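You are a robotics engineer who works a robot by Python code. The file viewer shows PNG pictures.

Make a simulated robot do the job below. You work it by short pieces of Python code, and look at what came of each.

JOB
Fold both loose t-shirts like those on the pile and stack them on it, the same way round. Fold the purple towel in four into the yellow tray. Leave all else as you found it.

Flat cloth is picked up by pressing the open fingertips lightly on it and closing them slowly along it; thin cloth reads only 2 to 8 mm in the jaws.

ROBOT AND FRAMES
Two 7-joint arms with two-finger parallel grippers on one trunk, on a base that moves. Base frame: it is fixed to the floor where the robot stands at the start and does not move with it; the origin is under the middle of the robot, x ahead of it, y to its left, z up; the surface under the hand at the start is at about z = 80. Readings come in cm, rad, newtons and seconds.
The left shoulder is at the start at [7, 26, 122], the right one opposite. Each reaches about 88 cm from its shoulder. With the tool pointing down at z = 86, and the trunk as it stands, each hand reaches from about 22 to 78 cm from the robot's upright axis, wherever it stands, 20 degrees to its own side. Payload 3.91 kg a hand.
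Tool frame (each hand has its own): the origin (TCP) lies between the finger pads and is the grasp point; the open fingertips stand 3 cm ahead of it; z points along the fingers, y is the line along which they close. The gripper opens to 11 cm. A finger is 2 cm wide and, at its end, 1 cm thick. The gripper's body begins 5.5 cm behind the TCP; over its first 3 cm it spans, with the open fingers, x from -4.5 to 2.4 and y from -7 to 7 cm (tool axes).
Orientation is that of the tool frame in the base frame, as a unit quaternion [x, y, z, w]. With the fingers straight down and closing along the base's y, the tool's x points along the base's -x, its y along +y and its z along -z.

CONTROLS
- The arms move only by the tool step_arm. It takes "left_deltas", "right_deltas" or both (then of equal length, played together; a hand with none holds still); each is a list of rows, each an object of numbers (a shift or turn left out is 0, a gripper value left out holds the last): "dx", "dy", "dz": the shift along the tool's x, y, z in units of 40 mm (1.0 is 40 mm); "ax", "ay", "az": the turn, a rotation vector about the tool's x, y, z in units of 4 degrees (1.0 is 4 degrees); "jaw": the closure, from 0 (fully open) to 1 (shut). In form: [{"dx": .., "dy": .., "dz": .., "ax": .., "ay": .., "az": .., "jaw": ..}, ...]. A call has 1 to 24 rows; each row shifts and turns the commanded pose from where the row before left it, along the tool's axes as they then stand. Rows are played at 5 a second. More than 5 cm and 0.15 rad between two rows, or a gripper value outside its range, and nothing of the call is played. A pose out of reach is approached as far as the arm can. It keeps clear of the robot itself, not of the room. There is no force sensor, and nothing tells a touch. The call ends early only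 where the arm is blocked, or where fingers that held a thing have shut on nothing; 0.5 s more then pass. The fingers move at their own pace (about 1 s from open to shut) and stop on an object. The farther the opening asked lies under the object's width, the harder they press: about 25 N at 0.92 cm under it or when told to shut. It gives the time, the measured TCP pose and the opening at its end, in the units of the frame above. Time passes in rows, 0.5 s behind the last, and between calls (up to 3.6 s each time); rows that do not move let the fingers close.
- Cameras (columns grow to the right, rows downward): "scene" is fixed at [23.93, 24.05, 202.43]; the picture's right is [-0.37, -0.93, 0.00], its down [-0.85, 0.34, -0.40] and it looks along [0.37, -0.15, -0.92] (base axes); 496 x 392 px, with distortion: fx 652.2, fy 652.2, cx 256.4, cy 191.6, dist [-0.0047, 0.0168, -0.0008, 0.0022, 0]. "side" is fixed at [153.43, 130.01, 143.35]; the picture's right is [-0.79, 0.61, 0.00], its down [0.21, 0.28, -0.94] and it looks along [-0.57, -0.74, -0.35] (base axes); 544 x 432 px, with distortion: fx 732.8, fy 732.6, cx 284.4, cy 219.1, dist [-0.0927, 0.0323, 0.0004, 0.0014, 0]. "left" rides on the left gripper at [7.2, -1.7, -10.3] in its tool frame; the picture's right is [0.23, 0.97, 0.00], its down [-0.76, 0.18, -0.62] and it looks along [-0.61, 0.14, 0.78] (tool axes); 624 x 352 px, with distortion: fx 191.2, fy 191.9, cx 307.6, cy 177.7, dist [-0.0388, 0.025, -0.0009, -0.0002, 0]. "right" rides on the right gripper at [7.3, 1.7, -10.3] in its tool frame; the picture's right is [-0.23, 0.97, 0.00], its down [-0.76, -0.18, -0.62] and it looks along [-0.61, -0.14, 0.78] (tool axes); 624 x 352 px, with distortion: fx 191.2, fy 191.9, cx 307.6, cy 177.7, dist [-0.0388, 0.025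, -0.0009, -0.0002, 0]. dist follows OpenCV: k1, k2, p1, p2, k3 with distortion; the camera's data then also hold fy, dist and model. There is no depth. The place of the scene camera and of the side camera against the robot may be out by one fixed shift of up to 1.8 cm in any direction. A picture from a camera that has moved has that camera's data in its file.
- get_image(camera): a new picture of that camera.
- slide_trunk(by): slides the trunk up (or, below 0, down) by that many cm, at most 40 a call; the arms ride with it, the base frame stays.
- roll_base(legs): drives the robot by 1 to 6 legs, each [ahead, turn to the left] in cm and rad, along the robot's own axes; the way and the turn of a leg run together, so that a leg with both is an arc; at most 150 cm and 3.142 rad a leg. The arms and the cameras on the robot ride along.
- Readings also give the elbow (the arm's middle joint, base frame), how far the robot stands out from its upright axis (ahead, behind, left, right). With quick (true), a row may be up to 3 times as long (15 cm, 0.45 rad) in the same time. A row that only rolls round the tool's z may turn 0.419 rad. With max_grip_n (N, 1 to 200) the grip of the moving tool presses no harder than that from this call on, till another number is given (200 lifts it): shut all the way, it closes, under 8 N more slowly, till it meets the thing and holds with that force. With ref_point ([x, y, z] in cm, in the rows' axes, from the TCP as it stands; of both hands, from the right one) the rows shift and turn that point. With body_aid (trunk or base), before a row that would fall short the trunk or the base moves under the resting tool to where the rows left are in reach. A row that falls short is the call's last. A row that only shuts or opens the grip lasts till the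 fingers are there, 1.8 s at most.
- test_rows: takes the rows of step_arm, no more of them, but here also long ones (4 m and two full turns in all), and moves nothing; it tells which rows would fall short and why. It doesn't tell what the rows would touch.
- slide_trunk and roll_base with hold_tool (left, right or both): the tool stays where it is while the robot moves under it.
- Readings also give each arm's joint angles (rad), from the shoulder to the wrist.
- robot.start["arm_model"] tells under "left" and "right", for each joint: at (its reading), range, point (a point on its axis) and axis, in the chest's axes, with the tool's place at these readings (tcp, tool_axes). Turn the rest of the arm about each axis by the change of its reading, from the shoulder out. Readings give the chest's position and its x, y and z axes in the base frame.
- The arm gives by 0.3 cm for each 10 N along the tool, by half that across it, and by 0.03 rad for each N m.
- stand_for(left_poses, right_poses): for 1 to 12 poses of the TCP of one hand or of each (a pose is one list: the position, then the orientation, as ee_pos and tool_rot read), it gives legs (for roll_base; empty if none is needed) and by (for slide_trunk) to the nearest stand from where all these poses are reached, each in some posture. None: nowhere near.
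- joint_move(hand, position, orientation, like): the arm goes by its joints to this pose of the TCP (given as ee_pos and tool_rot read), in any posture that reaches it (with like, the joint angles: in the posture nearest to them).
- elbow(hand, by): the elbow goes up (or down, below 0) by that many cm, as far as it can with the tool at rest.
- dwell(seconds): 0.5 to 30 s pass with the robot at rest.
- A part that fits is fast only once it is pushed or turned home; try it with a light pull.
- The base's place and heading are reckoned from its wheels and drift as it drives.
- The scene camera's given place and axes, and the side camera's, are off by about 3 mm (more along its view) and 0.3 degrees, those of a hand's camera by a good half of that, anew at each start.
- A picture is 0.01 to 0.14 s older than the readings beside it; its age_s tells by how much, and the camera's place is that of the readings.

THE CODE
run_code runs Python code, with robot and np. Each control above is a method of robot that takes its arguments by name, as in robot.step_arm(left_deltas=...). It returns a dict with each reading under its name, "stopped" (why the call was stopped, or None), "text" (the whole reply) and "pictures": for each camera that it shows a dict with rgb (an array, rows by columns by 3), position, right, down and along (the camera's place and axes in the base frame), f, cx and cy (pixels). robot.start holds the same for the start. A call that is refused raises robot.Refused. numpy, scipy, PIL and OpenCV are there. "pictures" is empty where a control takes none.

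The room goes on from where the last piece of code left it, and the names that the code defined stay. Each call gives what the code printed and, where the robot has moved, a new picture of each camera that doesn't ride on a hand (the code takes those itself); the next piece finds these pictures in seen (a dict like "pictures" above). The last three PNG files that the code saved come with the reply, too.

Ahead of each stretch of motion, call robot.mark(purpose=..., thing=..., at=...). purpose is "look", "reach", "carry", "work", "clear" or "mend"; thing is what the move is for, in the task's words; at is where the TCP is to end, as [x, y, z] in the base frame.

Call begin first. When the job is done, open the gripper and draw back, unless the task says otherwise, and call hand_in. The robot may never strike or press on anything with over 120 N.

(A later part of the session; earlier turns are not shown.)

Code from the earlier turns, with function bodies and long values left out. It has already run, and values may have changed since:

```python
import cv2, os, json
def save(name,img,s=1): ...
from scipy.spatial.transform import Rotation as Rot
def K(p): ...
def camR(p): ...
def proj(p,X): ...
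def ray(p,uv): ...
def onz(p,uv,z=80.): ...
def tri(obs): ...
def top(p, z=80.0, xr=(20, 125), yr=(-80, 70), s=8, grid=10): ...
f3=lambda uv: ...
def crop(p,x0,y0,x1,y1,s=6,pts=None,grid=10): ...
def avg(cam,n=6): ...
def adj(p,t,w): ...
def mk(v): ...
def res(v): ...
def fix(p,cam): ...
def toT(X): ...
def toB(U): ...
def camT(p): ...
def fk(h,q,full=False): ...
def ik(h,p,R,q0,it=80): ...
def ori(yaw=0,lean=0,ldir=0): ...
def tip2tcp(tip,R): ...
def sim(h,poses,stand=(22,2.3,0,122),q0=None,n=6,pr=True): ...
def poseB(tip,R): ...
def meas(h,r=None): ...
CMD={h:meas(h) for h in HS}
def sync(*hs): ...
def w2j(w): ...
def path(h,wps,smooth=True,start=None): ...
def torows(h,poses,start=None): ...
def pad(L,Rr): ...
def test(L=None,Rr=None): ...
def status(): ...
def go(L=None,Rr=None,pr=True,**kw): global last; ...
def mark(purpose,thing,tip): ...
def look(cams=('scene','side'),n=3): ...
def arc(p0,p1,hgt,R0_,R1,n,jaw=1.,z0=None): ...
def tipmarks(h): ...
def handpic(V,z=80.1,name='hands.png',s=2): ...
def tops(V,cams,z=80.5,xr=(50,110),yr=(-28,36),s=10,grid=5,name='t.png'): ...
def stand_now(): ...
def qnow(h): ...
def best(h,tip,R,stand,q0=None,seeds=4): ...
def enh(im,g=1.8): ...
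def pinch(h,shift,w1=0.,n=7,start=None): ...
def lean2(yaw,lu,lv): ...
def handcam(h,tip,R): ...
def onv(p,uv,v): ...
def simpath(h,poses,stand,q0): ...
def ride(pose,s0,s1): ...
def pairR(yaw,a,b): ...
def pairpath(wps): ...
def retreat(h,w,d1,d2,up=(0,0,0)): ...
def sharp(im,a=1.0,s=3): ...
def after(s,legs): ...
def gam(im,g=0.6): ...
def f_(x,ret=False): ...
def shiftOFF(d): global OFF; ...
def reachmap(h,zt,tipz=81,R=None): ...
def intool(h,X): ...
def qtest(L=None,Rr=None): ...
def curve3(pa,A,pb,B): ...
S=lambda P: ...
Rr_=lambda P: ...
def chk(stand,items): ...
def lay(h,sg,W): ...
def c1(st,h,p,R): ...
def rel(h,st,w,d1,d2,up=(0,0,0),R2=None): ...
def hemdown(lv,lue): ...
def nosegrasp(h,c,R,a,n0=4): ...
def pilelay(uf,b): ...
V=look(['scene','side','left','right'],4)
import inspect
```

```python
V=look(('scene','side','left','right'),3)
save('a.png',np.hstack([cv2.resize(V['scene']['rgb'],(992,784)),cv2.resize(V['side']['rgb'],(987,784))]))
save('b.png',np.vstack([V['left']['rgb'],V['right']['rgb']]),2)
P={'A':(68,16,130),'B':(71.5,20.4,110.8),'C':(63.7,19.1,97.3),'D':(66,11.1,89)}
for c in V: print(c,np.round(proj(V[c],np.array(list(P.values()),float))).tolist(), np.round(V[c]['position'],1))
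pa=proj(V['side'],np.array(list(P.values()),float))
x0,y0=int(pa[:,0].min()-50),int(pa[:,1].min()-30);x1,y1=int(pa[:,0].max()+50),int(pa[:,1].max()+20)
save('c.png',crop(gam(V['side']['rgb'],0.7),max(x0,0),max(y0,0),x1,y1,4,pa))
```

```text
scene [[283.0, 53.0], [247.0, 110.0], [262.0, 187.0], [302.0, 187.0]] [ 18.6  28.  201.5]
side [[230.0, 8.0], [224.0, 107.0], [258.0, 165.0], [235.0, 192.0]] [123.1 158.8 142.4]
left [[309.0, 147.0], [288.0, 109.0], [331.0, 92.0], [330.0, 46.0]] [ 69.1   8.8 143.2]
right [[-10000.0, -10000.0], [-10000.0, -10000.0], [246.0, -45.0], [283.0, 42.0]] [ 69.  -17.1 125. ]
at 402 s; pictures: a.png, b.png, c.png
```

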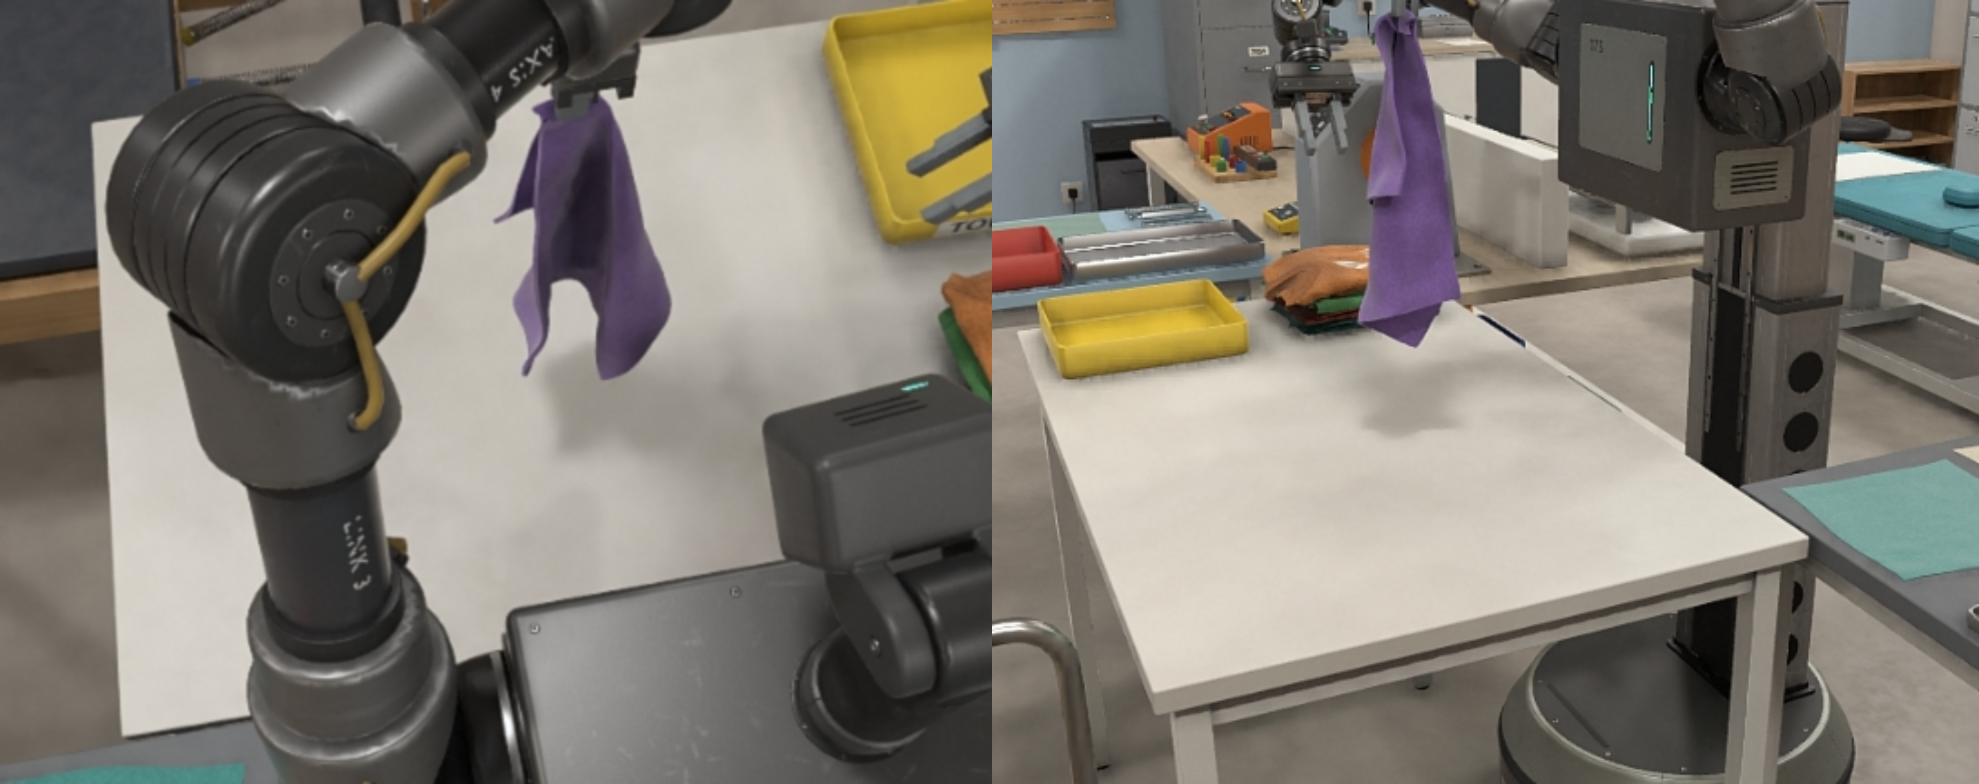

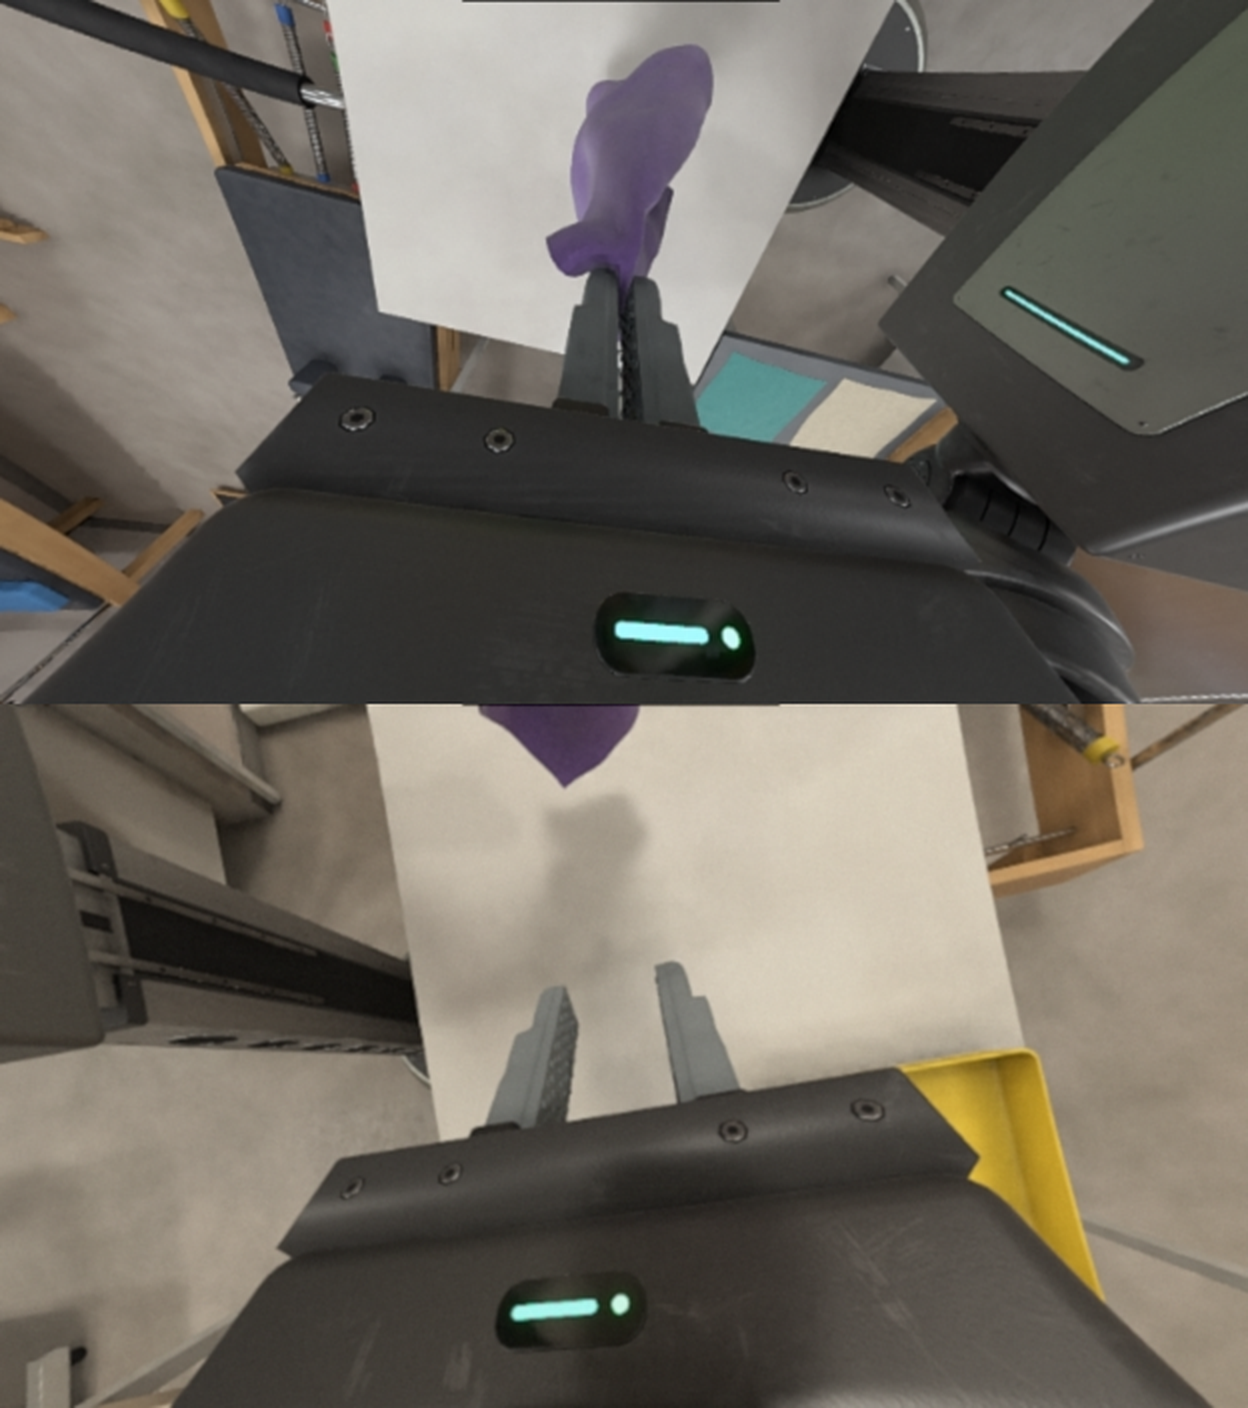

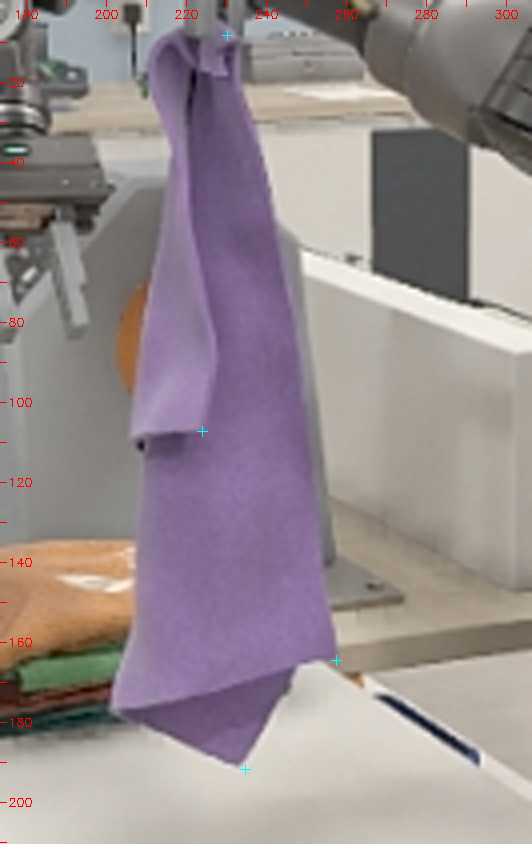

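```python
L=path('left',[(15,(68,16,130),lean2(-180,3,0),None)])
Rr=path('right',[(15,(65,2.5,102),lean2(-90,0,60),3.6)])
print(qtest(L,Rr))
st=stand_now()
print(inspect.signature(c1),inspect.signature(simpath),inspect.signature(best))
for h,p,R in [('right',(65,13,98.5),lean2(-90,0,60)),('right',(62,-7,112),lean2(-90,0,10)),('left',(62,24,112),lean2(-180,0,0)),
              ('right',(52,-7,103),lean2(-90,0,10)),('left',(52,24,103),lean2(-180,0,0)),
              ('right',(78,-7,93),lean2(-90,0,10)),('left',(78,24,93),lean2(-180,0,0)),
              ('right',(60,-7,82),lean2(-90,40,0)),('left',(60,24,82),lean2(-180,10,0))]:
    print(h,p,c1(st,h,np.array(p,float),R))
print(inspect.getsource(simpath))
```

```text
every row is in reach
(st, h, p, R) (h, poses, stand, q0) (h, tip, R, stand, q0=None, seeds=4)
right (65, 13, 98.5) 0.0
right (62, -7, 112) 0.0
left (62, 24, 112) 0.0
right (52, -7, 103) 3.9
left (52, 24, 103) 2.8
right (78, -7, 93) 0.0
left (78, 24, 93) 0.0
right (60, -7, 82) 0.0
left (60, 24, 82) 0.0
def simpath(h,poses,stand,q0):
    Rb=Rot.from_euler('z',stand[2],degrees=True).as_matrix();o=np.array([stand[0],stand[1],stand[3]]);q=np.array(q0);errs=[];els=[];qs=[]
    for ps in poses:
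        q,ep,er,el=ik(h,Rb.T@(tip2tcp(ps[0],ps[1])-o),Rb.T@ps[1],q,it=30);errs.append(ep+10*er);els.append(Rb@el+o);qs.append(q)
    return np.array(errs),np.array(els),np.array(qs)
at 402 s; pictures: scene, side
```

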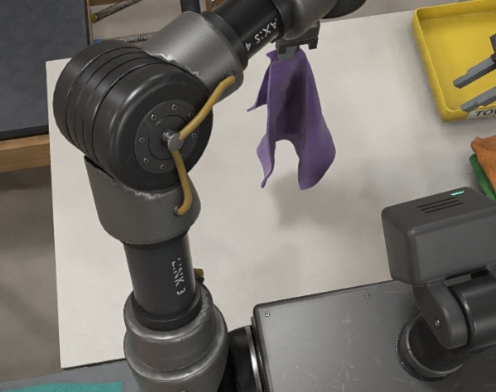

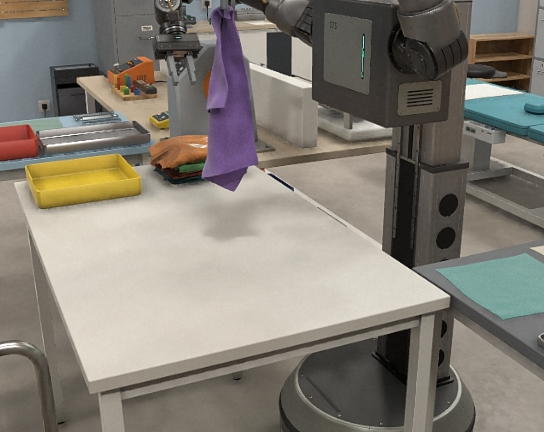

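```python
e,el,q=simpath('right',Rr,st,qnow('right'));print(np.round(e.max(),2),np.round(el[[0,7,-1]],1))
mark('reach','purple towel',(65,2.5,102))
go(L,Rr)
last=robot.dwell(seconds=1.0)
V=look(('scene','side','left','right'),3)
save('a.png',np.hstack([crop(gam(V['scene']['rgb'],0.8),210,30,370,230,4),crop(gam(V['side']['rgb'],0.7),160,0,320,200,4)]))
save('b.png',np.vstack([crop(gam(V['left']['rgb'],0.8),0,0,624,260,2,grid=20),crop(gam(V['right']['rgb'],0.8),0,0,624,300,2,grid=20)]))
```

```text
0.0 [[ 47.1 -48.9 133. ]
 [ 51.7 -46.9 129.5]
 [ 56.2 -43.8 124.7]]
left tip [ 67.97  16.03 130.08] cmd [ 68.  16. 130.] rot err 0.2 w 0.4 q [ 2.68  0.06 -2.09  1.51 -1.26  1.08 -0.23] elbow [ 48.21  32.73 155.4 ]
right tip [ 65.02   2.49 101.98] cmd [ 65.    2.5 102. ] rot err 0.3 w 3.38 q [ 1.71  0.85 -2.    2.21 -0.24  0.15 -1.8 ] elbow [ 56.95 -45.27 124.5 ]
at 409 s; pictures: scene, side, a.png, b.png
```

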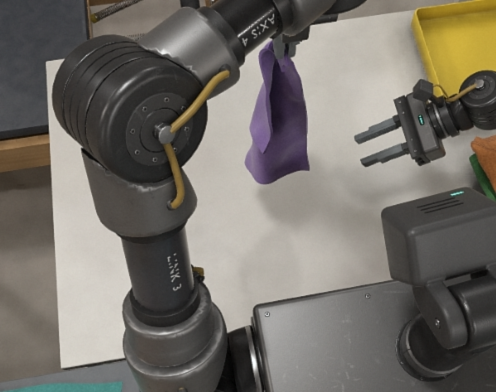

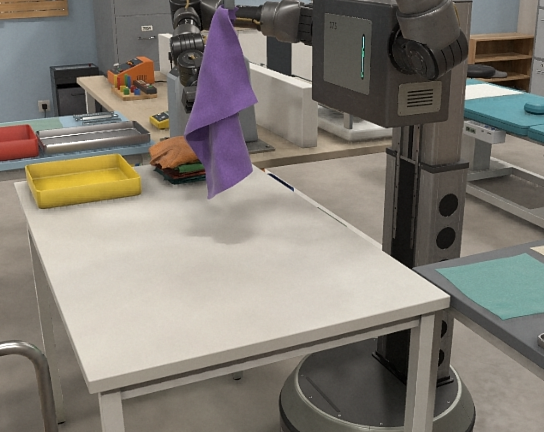

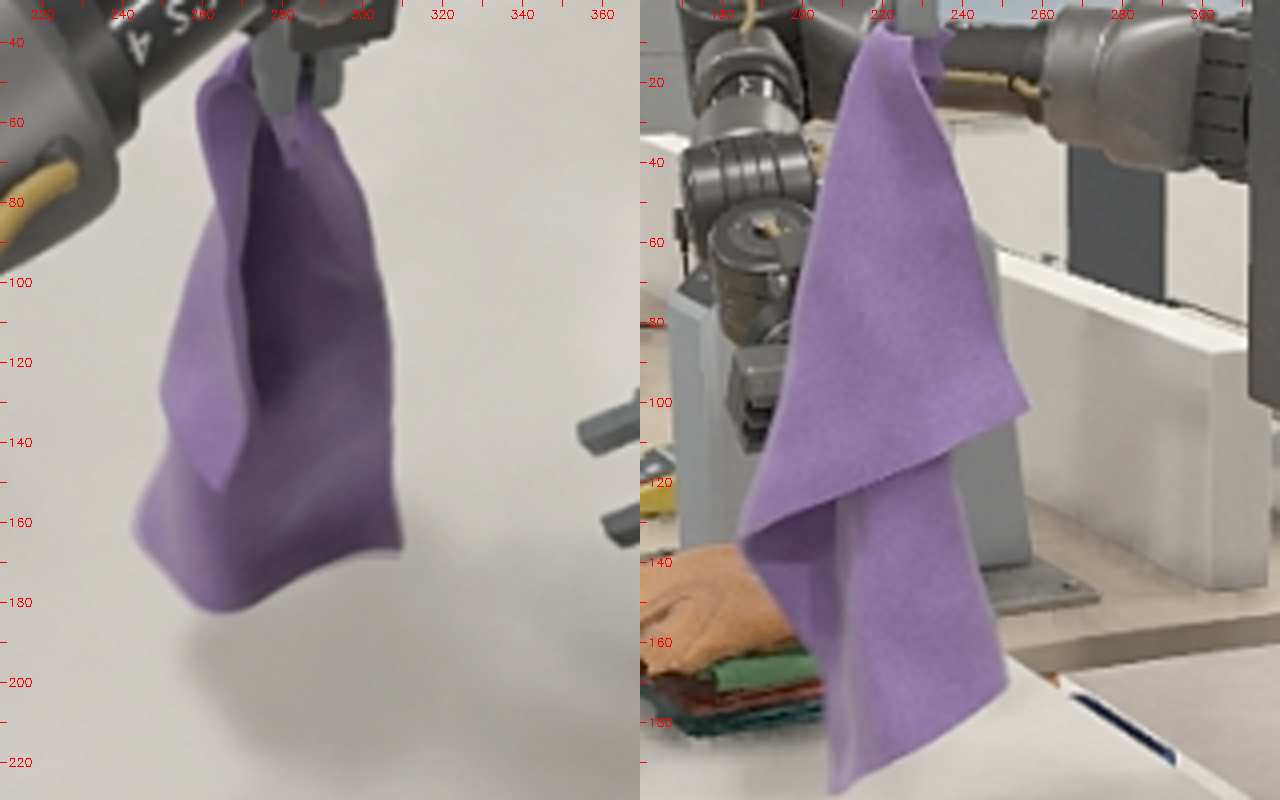

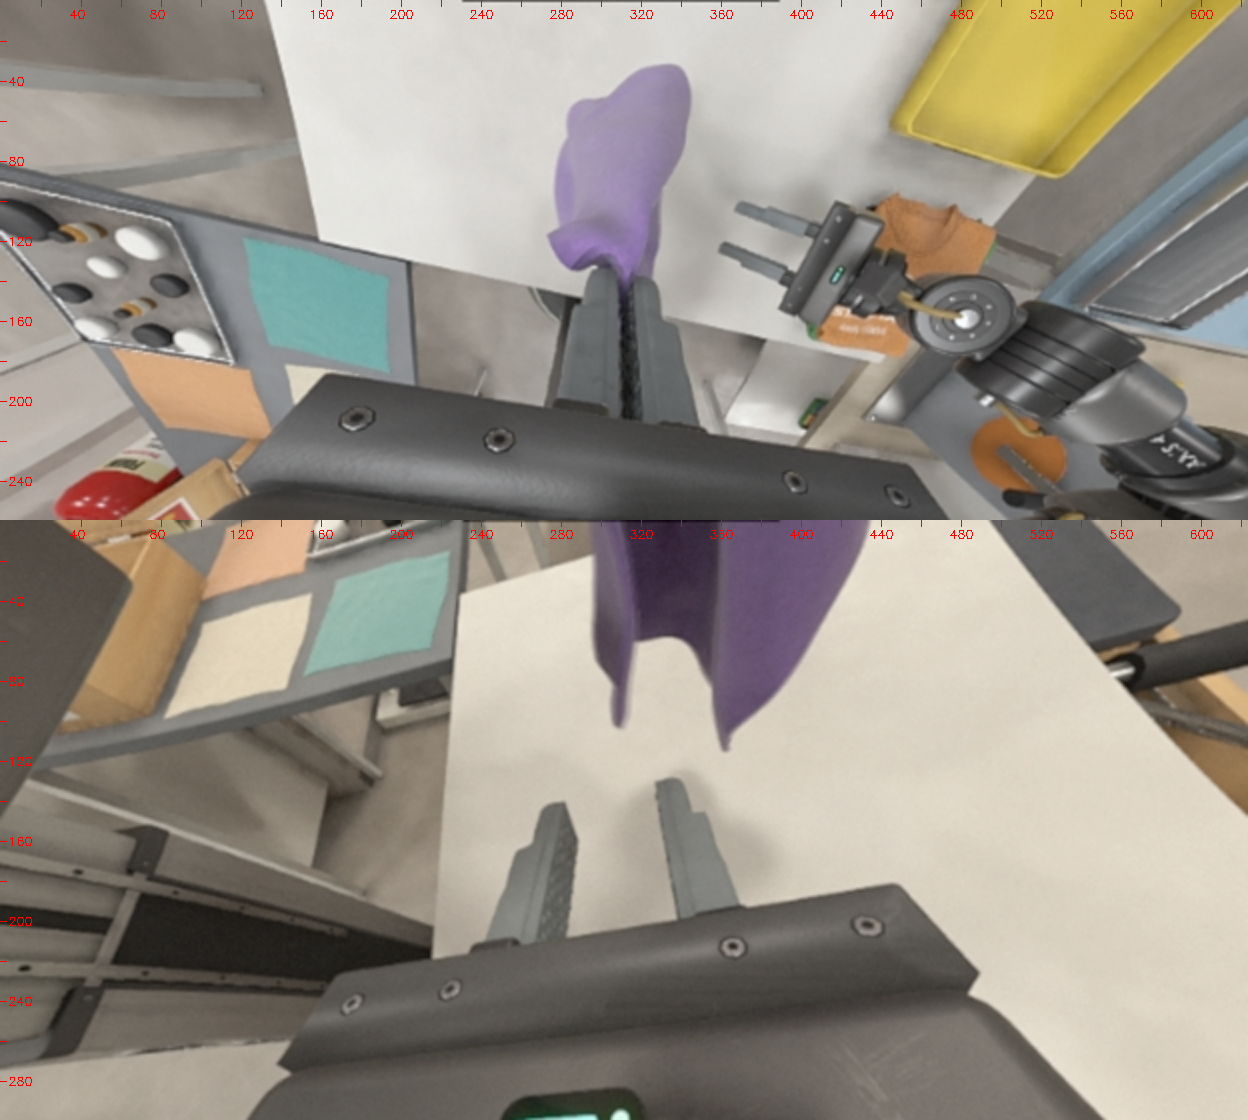

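```python
print(tri([(V['scene'],(309.5,166.3)),(V['right'],(309,102.5))]))
V0=V
V=look(('scene','side','right'),3)
save('a.png',np.hstack([crop(gam(V['scene']['rgb'],0.8),210,30,370,230,4),crop(gam(V['side']['rgb'],0.7),160,0,320,200,4)]))
save('b.png',crop(gam(V['right']['rgb'],0.7),220,0,460,200,4,grid=10))
```

```text
(array([65.63, 10.28, 98.2 ]), array([0.2, 0.2]))
at 409 s; pictures: a.png, b.png
```

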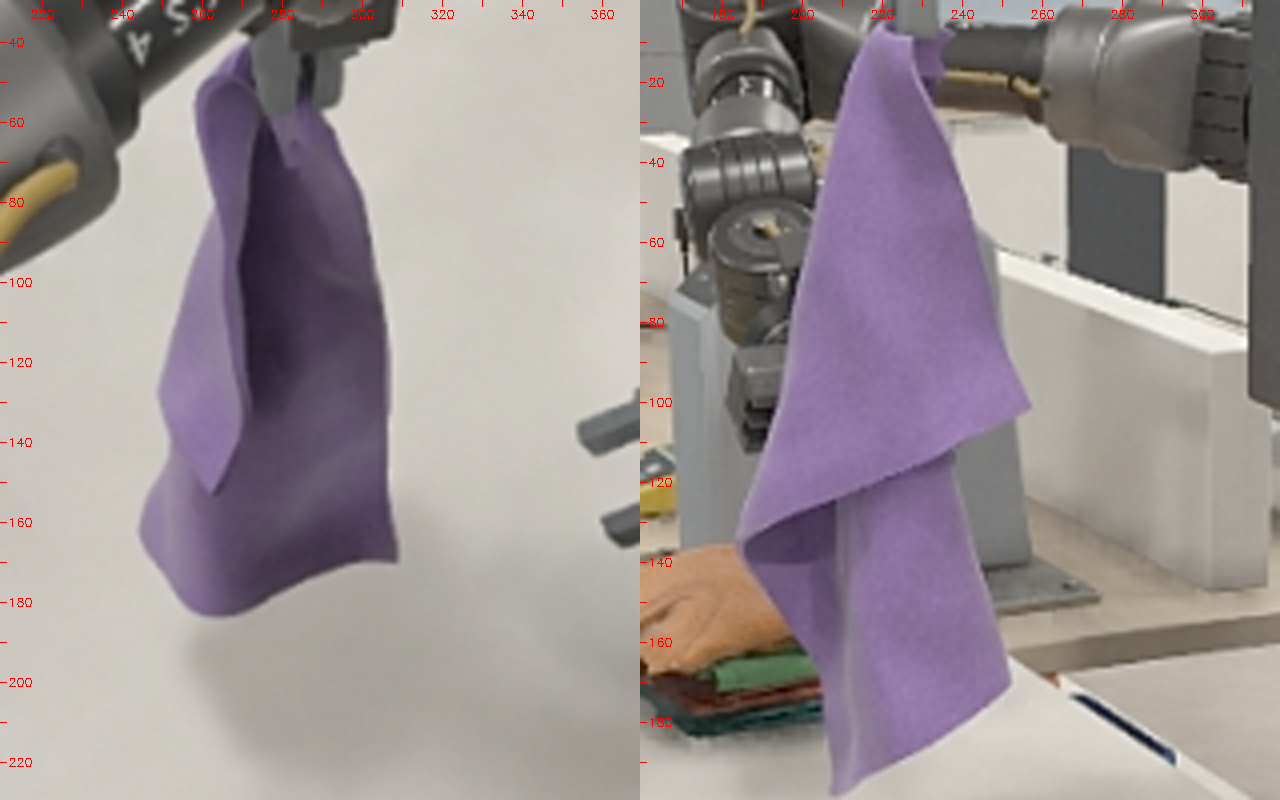

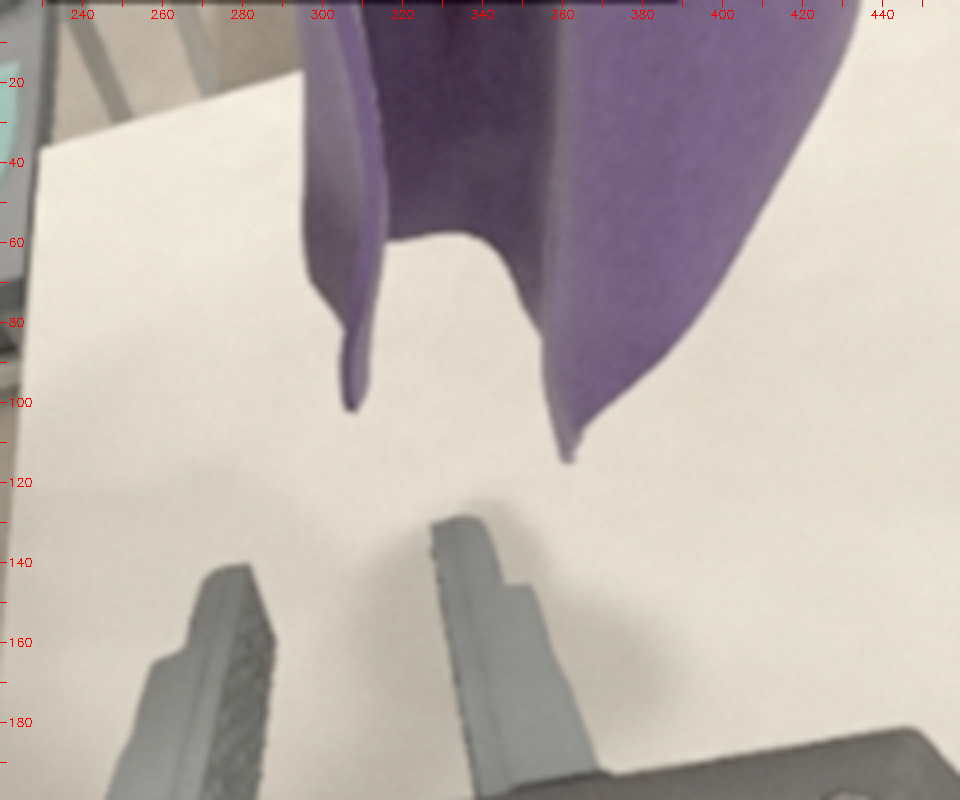

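```python
C,r=tri([(V['scene'],(308.6,169.5)),(V['right'],(307.2,102))]);print(C,r)
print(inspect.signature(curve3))
def onu(p,uv,u):
    d=ray(p,uv)[0];return p['position']+d*(u-p['position'][0])/d[0]
for uv in [(308.6,169.5),(307,160),(306,150),(306.5,130),(300,169.5),(290,171),(280,177)]:
    print(uv,np.round(onu(V['scene'],uv,C[0]),1))
try:
    print(curve3(V['right'],[(309,95),(312,80),(314,60),(314,40),(312,20),(308,2)],V['scene'],[(308.6,169.5),(307,160),(306,150),(306.3,140),(306.5,130),(306,115),(304,100),(301,85)]))
except Exception as ex: print(ex)
print(tri([(V['side'],(207.5,198.5)),(V['right'],(361,115))]))
print(tri([(V['side'],(256.8,101)),(V['scene'],(262.5,152.5))]))
```

```text
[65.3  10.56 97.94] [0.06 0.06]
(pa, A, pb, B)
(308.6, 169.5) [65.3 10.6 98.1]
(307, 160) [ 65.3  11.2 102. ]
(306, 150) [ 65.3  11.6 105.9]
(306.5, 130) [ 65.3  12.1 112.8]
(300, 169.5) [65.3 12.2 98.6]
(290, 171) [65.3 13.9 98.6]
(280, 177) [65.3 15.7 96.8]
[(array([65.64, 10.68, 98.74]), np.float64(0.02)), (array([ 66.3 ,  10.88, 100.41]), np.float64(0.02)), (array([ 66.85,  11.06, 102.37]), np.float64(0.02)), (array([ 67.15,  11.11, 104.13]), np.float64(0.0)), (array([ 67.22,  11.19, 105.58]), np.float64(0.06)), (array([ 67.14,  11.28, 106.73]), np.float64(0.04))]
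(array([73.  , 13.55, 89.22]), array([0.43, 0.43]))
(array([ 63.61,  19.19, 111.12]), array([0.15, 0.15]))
at 409 s; pictures: none, as the robot has not moved
```

```python
tip=np.array([66.0,13.0,99.4]);Rg=lean2(-90,0,68)
Rr=path('right',[(4,tip-Rg[:,2]*4.0,Rg,3.6),(4,tip,None,3.2)])
Rr+=path('right',[(5,None,None,0.)],start=Rr[-1]);Rr+=[Rr[-1]]
print(qtest(None,Rr))
mark('reach','purple towel',tip)
go(None,Rr)
V=look(('scene','side','right'),2)
save('a.png',np.hstack([crop(gam(V['scene']['rgb'],0.8),210,30,370,230,4),crop(gam(V['right']['rgb'],0.7),220,20,420,220,4,grid=10)]))
```

```text
every row is in reach
left tip [ 68.    16.1  130.07] cmd [ 68.  16. 130.] rot err 0.1 w 0.4 q [ 2.68  0.06 -2.09  1.51 -1.26  1.07 -0.23] elbow [ 48.29  32.85 155.4 ]
right tip [65.98 13.1  99.4 ] cmd [66.  13.  99.4] rot err 0.4 w 0.32 q [ 1.5   0.59 -1.94  2.08 -0.07  0.01 -1.84] elbow [ 62.67 -37.6  118.7 ]
at 418 s; pictures: scene, side, a.png
```

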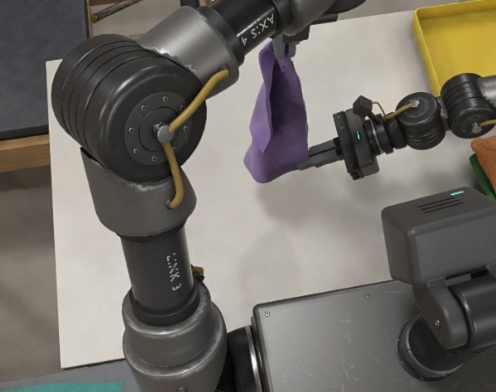

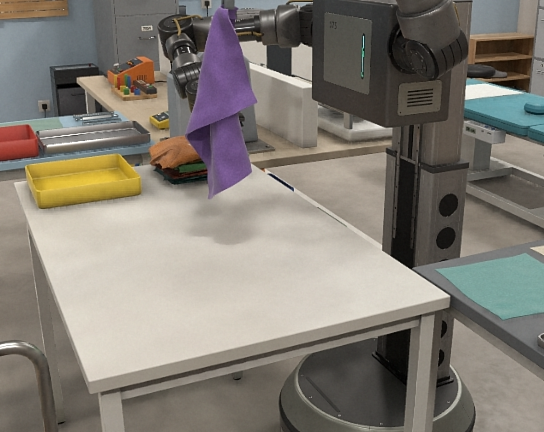

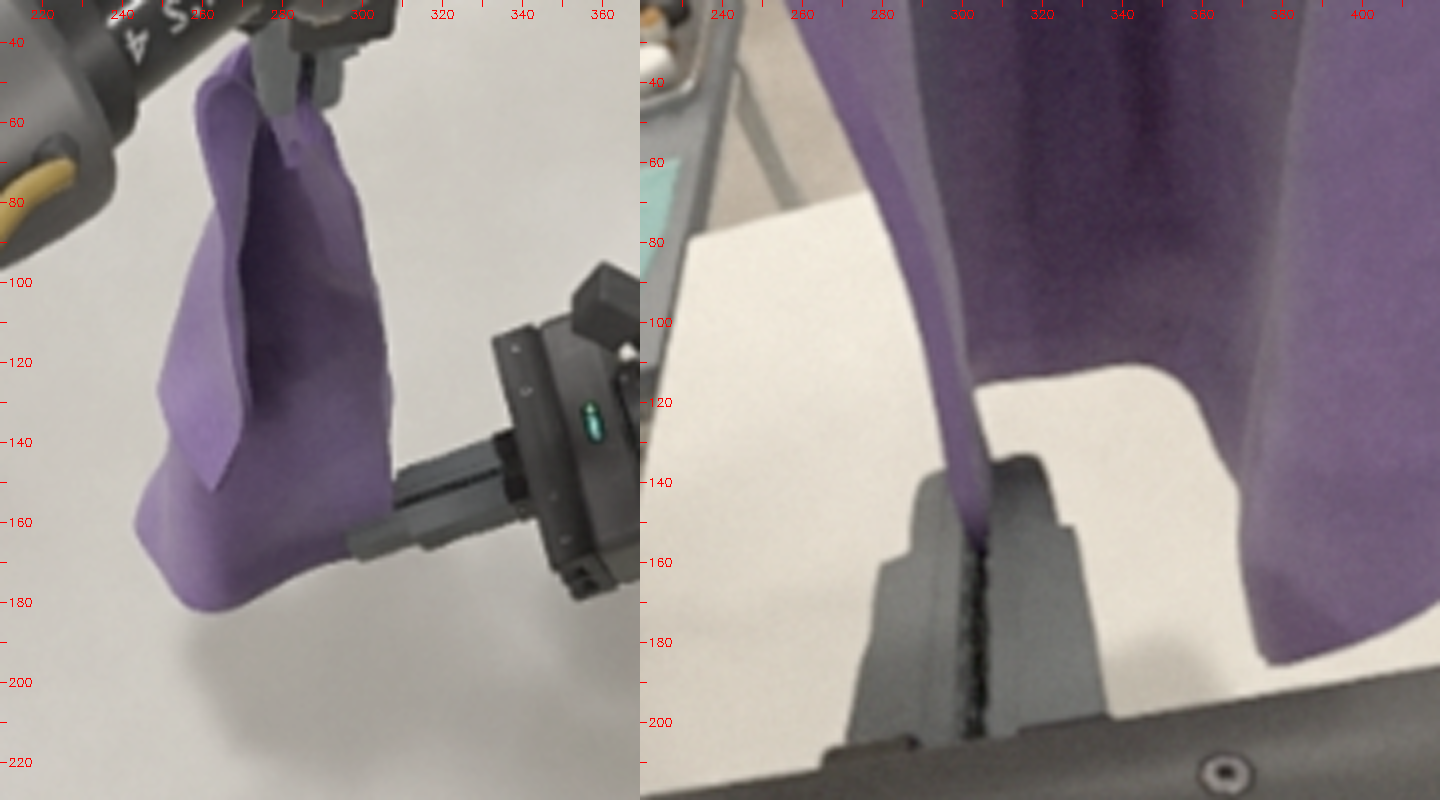

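```python
pL,RL=CMD['left'];pR,RR=CMD['right']
c0=(pL+pR)/2;d0=(pL-pR);n0=np.linalg.norm(d0);d0/=n0
c1_=np.array([59,9,111.]);d1=np.array([0,1,0.]);n1=31.0
RL1=lean2(-180,-15,0);RR1=lean2(-90,-10,0)
N=20;L=[];Rr=[]
ang=np.arccos(d0@d1)
for i in range(1,N+1):
    t=i/N;s=0.35*t+0.65*(3*t*t-2*t**3)
    d=(np.sin((1-s)*ang)*d0+np.sin(s*ang)*d1)/np.sin(ang)
    n=n0+(n1-n0)*s-1.0*np.sin(np.pi*s)
    c=c0+(c1_-c0)*s+np.array([0,0,1.5])*np.sin(np.pi*s)
    f=lambda Ra,Rb:Ra@Rot.from_rotvec(Rot.from_matrix(Ra.T@Rb).as_rotvec()*s).as_matrix()
    L.append((c+d*n/2,f(RL,RL1),1.));Rr.append((c-d*n/2,f(RR,RR1),1.))
print(qtest(L,Rr))
for h,ps in (('left',L),('right',Rr)):
    e,el,q=simpath(h,ps,st,qnow(h));print(h,np.round(e.max(),2),np.round(el[[0,7,14,-1]],1).tolist(),np.round(torows(h,ps)[1],3))
for h,p,R in [('left',(80,24.5,93),lean2(-180,-20,0)),('right',(80,-6.5,93),lean2(-90,-20,0)),('left',(57,24.5,104),lean2(-180,-15,0)),('right',(57,-6.5,104),lean2(-90,-10,0))]:
    print(h,p,c1(st,h,np.array(p,float),R))
```

```text
every row is in reach
left 0.01 [[47.4, 34.6, 155.4], [48.3, 40.5, 154.4], [53.0, 46.7, 149.1], [56.0, 47.3, 145.8]] [1.71 0.02]
right 0.01 [[61.8, -36.5, 119.5], [59.1, -38.5, 131.6], [55.6, -33.6, 143.8], [54.4, -29.1, 147.8]] [1.64 0.08]
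left (80, 24.5, 93) 0.0
right (80, -6.5, 93) 0.0
left (57, 24.5, 104) 0.0
right (57, -6.5, 104) 0.0
at 418 s; pictures: scene, side
```

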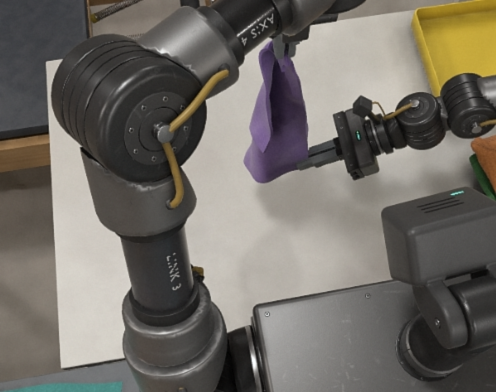

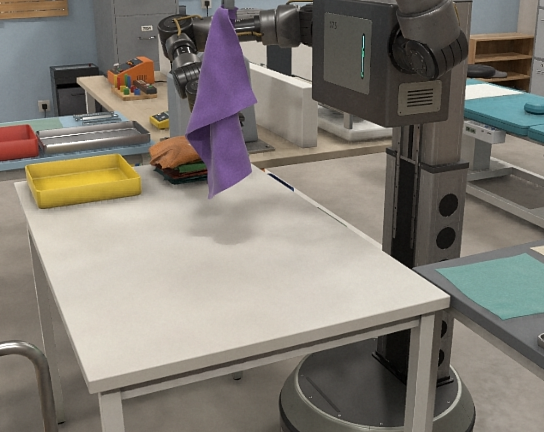

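```python
mark('work','purple towel',L[-1][0])
go(L,Rr)
V=look(('scene','side','left','right'),3)
save('a.png',np.hstack([crop(gam(V['scene']['rgb'],0.8),160,100,460,300,3),crop(gam(V['side']['rgb'],0.7),160,50,360,250,3)]))
save('b.png',np.vstack([crop(gam(V['left']['rgb'],0.8),0,0,624,260,2,grid=20),crop(gam(V['right']['rgb'],0.8),0,0,624,260,2,grid=20)]))
```

```text
left tip [ 58.95  24.56 111.04] cmd [ 59.   24.5 111. ] rot err 0.5 w 0.42 q [ 2.33  0.42 -1.97  2.15 -1.08  0.8   0.18] elbow [ 56.79  46.13 145.7 ]
right tip [ 58.97  -6.35 110.99] cmd [ 59.   -6.5 111. ] rot err 0.4 w 0.32 q [ 2.41  0.38 -2.04  2.2  -0.96  0.72 -1.31] elbow [ 55.   -30.45 148.1 ]
at 425 s; pictures: scene, side, a.png, b.png
```

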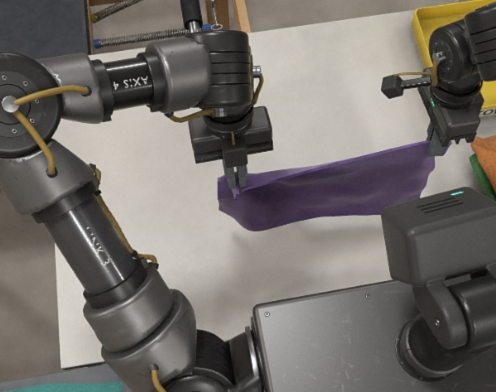

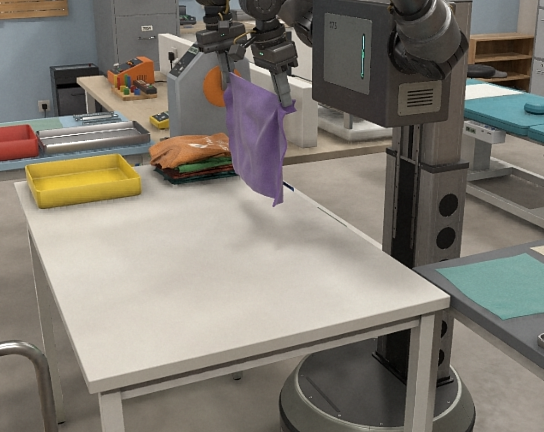

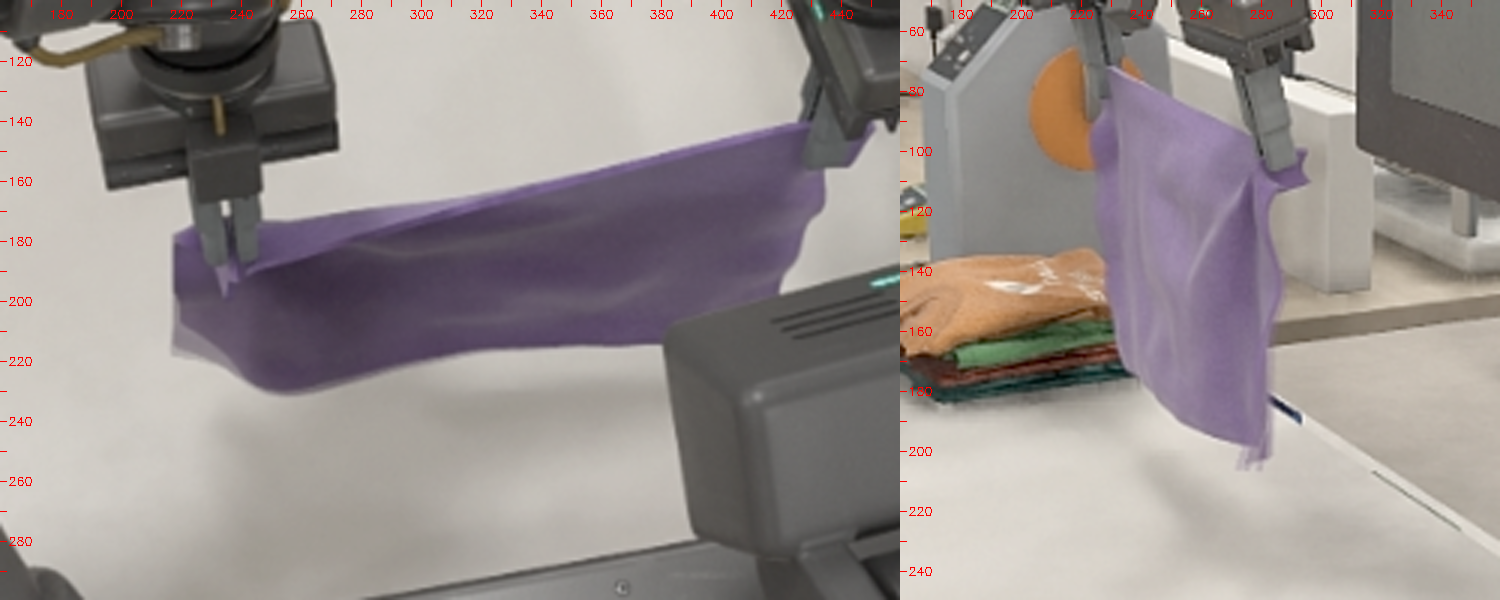

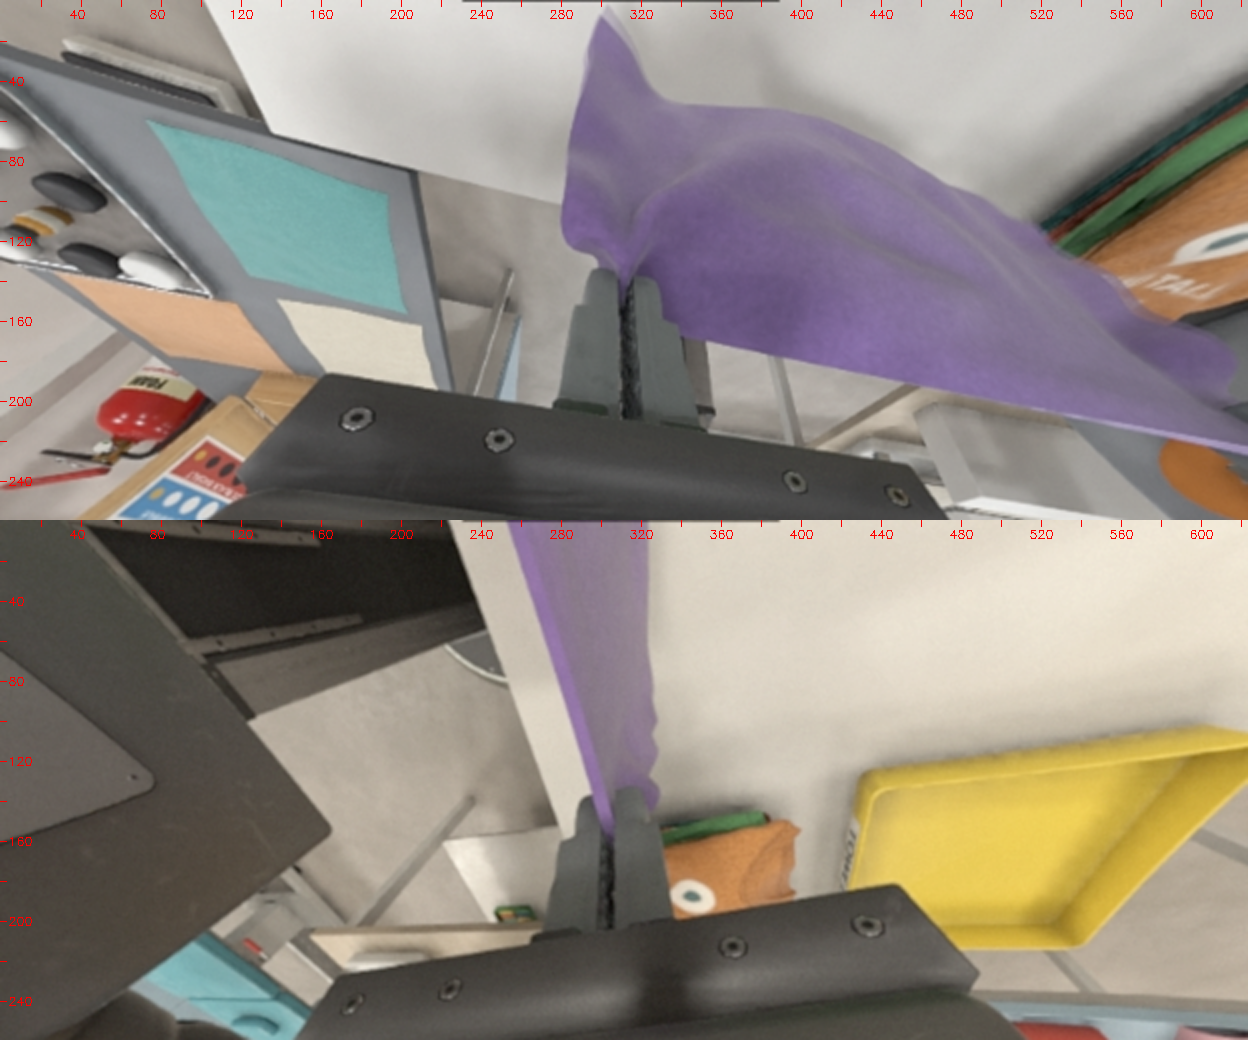

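```python
V=look(('scene','side','left'),2)
save('a.png',np.hstack([crop(gam(V['scene']['rgb'],0.8),190,120,460,260,4)]))
save('b.png',np.hstack([crop(gam(V['side']['rgb'],0.7),205,60,315,220,5),crop(gam(V['left']['rgb'],0.8),260,0,460,160,5)]))
print(tri([(V['scene'],(218,218)),(V['side'],(275,206)),(V['left'],(302,2))]))
for uv in [(250,231),(300,219),(340,215),(380,215)]:
    print(uv,[np.round(onu(V['scene'],uv,u),1) for u in (57,59,61)])
for uv in [(232,168),(245,185),(260,193),(278,197)]:
    print(uv,[np.round(onu(V['side'],uv,u),1) for u in (57,59,61)])
```

```text
(array([62.8 , 27.32, 90.03]), array([0.72, 0.59, 0.24]))
(250, 231) [array([57. , 22.4, 94.5]), array([59. , 22.1, 88.9]), array([61. , 21.8, 83.3])]
(300, 219) [array([57. , 13.7, 96.5]), array([59. , 12.9, 91.1]), array([61. , 12.2, 85.6])]
(340, 215) [array([57. ,  6.5, 95.4]), array([59. ,  5.4, 89.8]), array([61. ,  4.2, 84.3])]
(380, 215) [array([57. , -1.3, 92.1]), array([59. , -2.8, 86.3]), array([61. , -4.3, 80.6])]
(232, 168) [array([ 57. , -13.9,  86.7]), array([59. , -8.6, 88.3]), array([61. , -3.4, 90. ])]
(245, 185) [array([57. , -5. , 84.6]), array([59. , -0. , 86.4]), array([61. ,  4.9, 88.1])]
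(260, 193) [array([57. ,  4.6, 85.4]), array([59. ,  9.3, 87.1]), array([61. , 13.9, 88.9])]
(278, 197) [array([57. , 15. , 87.7]), array([59. , 19.4, 89.3]), array([61. , 23.7, 91. ])]
at 425 s; pictures: a.png, b.png
```

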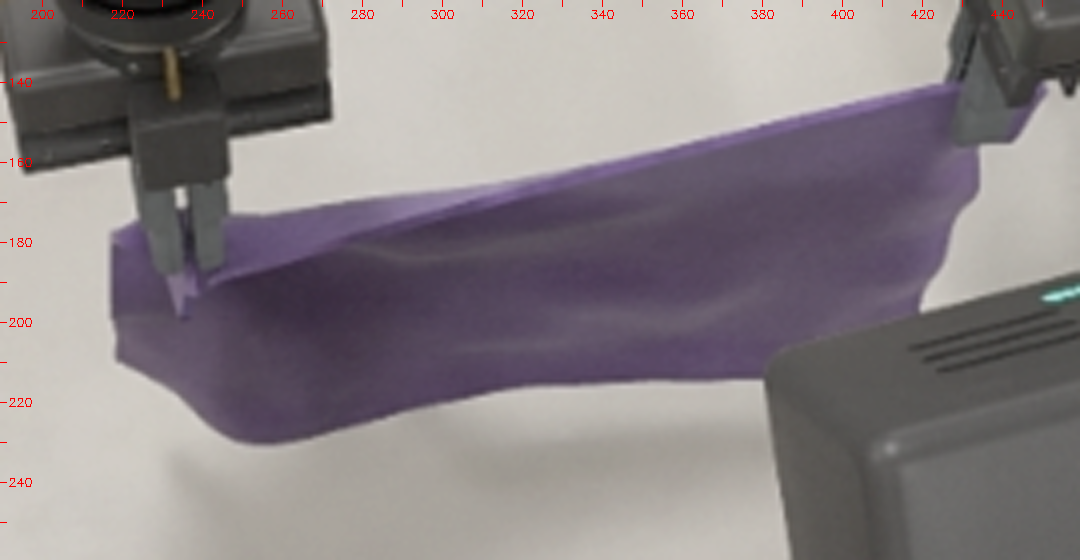

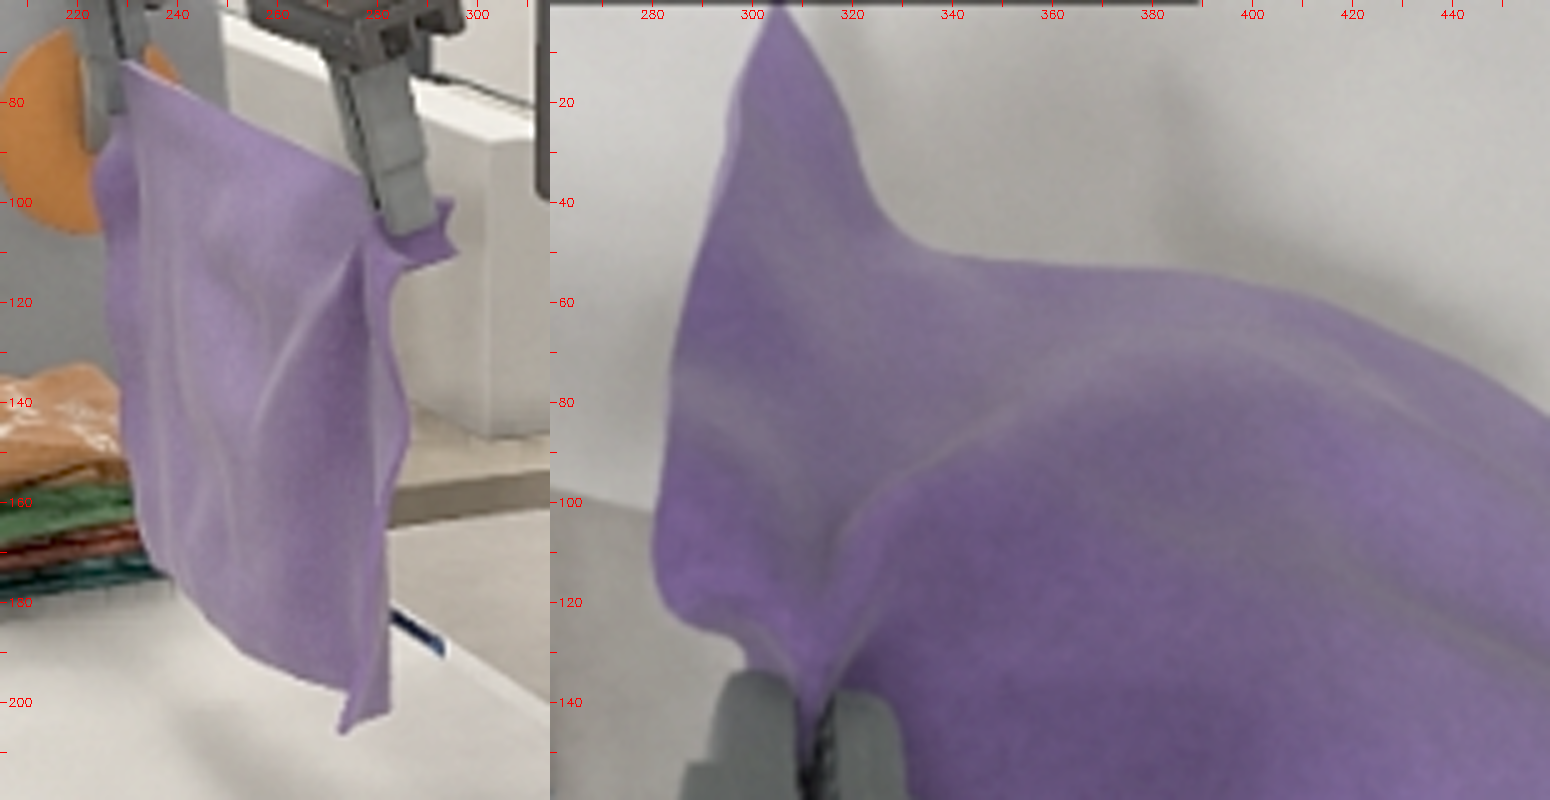

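```python
vL,vR=24.5,-6.5
W=[(5,59.5,105.2),(4,62.3,102.2),(5,69,99.8),(5,77,95.3),(5,83.5,90.5)]
def mk(h,v,yaw,leans):
    return path(h,[(n,(u,v,z),lean2(yaw,l,0),None) for (n,u,z),l in zip(W,leans)])
L=mk('left',vL,-180,[-15,-16,-18,-20,-20]);Rr=mk('right',vR,-90,[-10,-12,-16,-20,-20])
print(qtest(L,Rr))
for h,ps in (('left',L),('right',Rr)):
    e,el,q=simpath(h,ps,st,qnow(h));print(h,np.round(e.max(),2),np.round(el[[0,7,14,-1]],1).tolist(),np.round(torows(h,ps)[1],3))
if qtest(L,Rr).startswith('every'):
    mark('work','purple towel',L[-1][0])
    go(L,Rr)
    V=look(('scene','side','left','right'),3)
    save('a.png',np.hstack([crop(gam(V['scene']['rgb'],0.8),180,30,460,230,3),crop(gam(V['side']['rgb'],0.7),110,110,330,310,3)]))
    save('b.png',np.vstack([crop(gam(V['left']['rgb'],0.8),0,0,624,260,2,grid=20),crop(gam(V['right']['rgb'],0.8),0,0,624,260,2,grid=20)]))
    tops(V,('scene','side'),z=80.3,xr=(52,92),yr=(-18,36),s=14)
```

```text
left hand would fall short: row 23, 24 (row 23: joint 3 at its end (1 is at the shoulder); short by 0.5 cm and 0.0 rad; the last pose is in reach with the trunk moved by 
left 1.17 [[56.5, 47.3, 145.3], [60.3, 46.0, 140.7], [63.4, 41.2, 137.3], [66.5, 27.5, 122.4]] [2.   0.01]
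right 1.56 [[54.6, -28.8, 147.7], [59.2, -27.4, 142.9], [62.7, -22.8, 138.8], [66.2, -9.5, 122.1]] [2.   0.01]
at 425 s; pictures: scene, side
```

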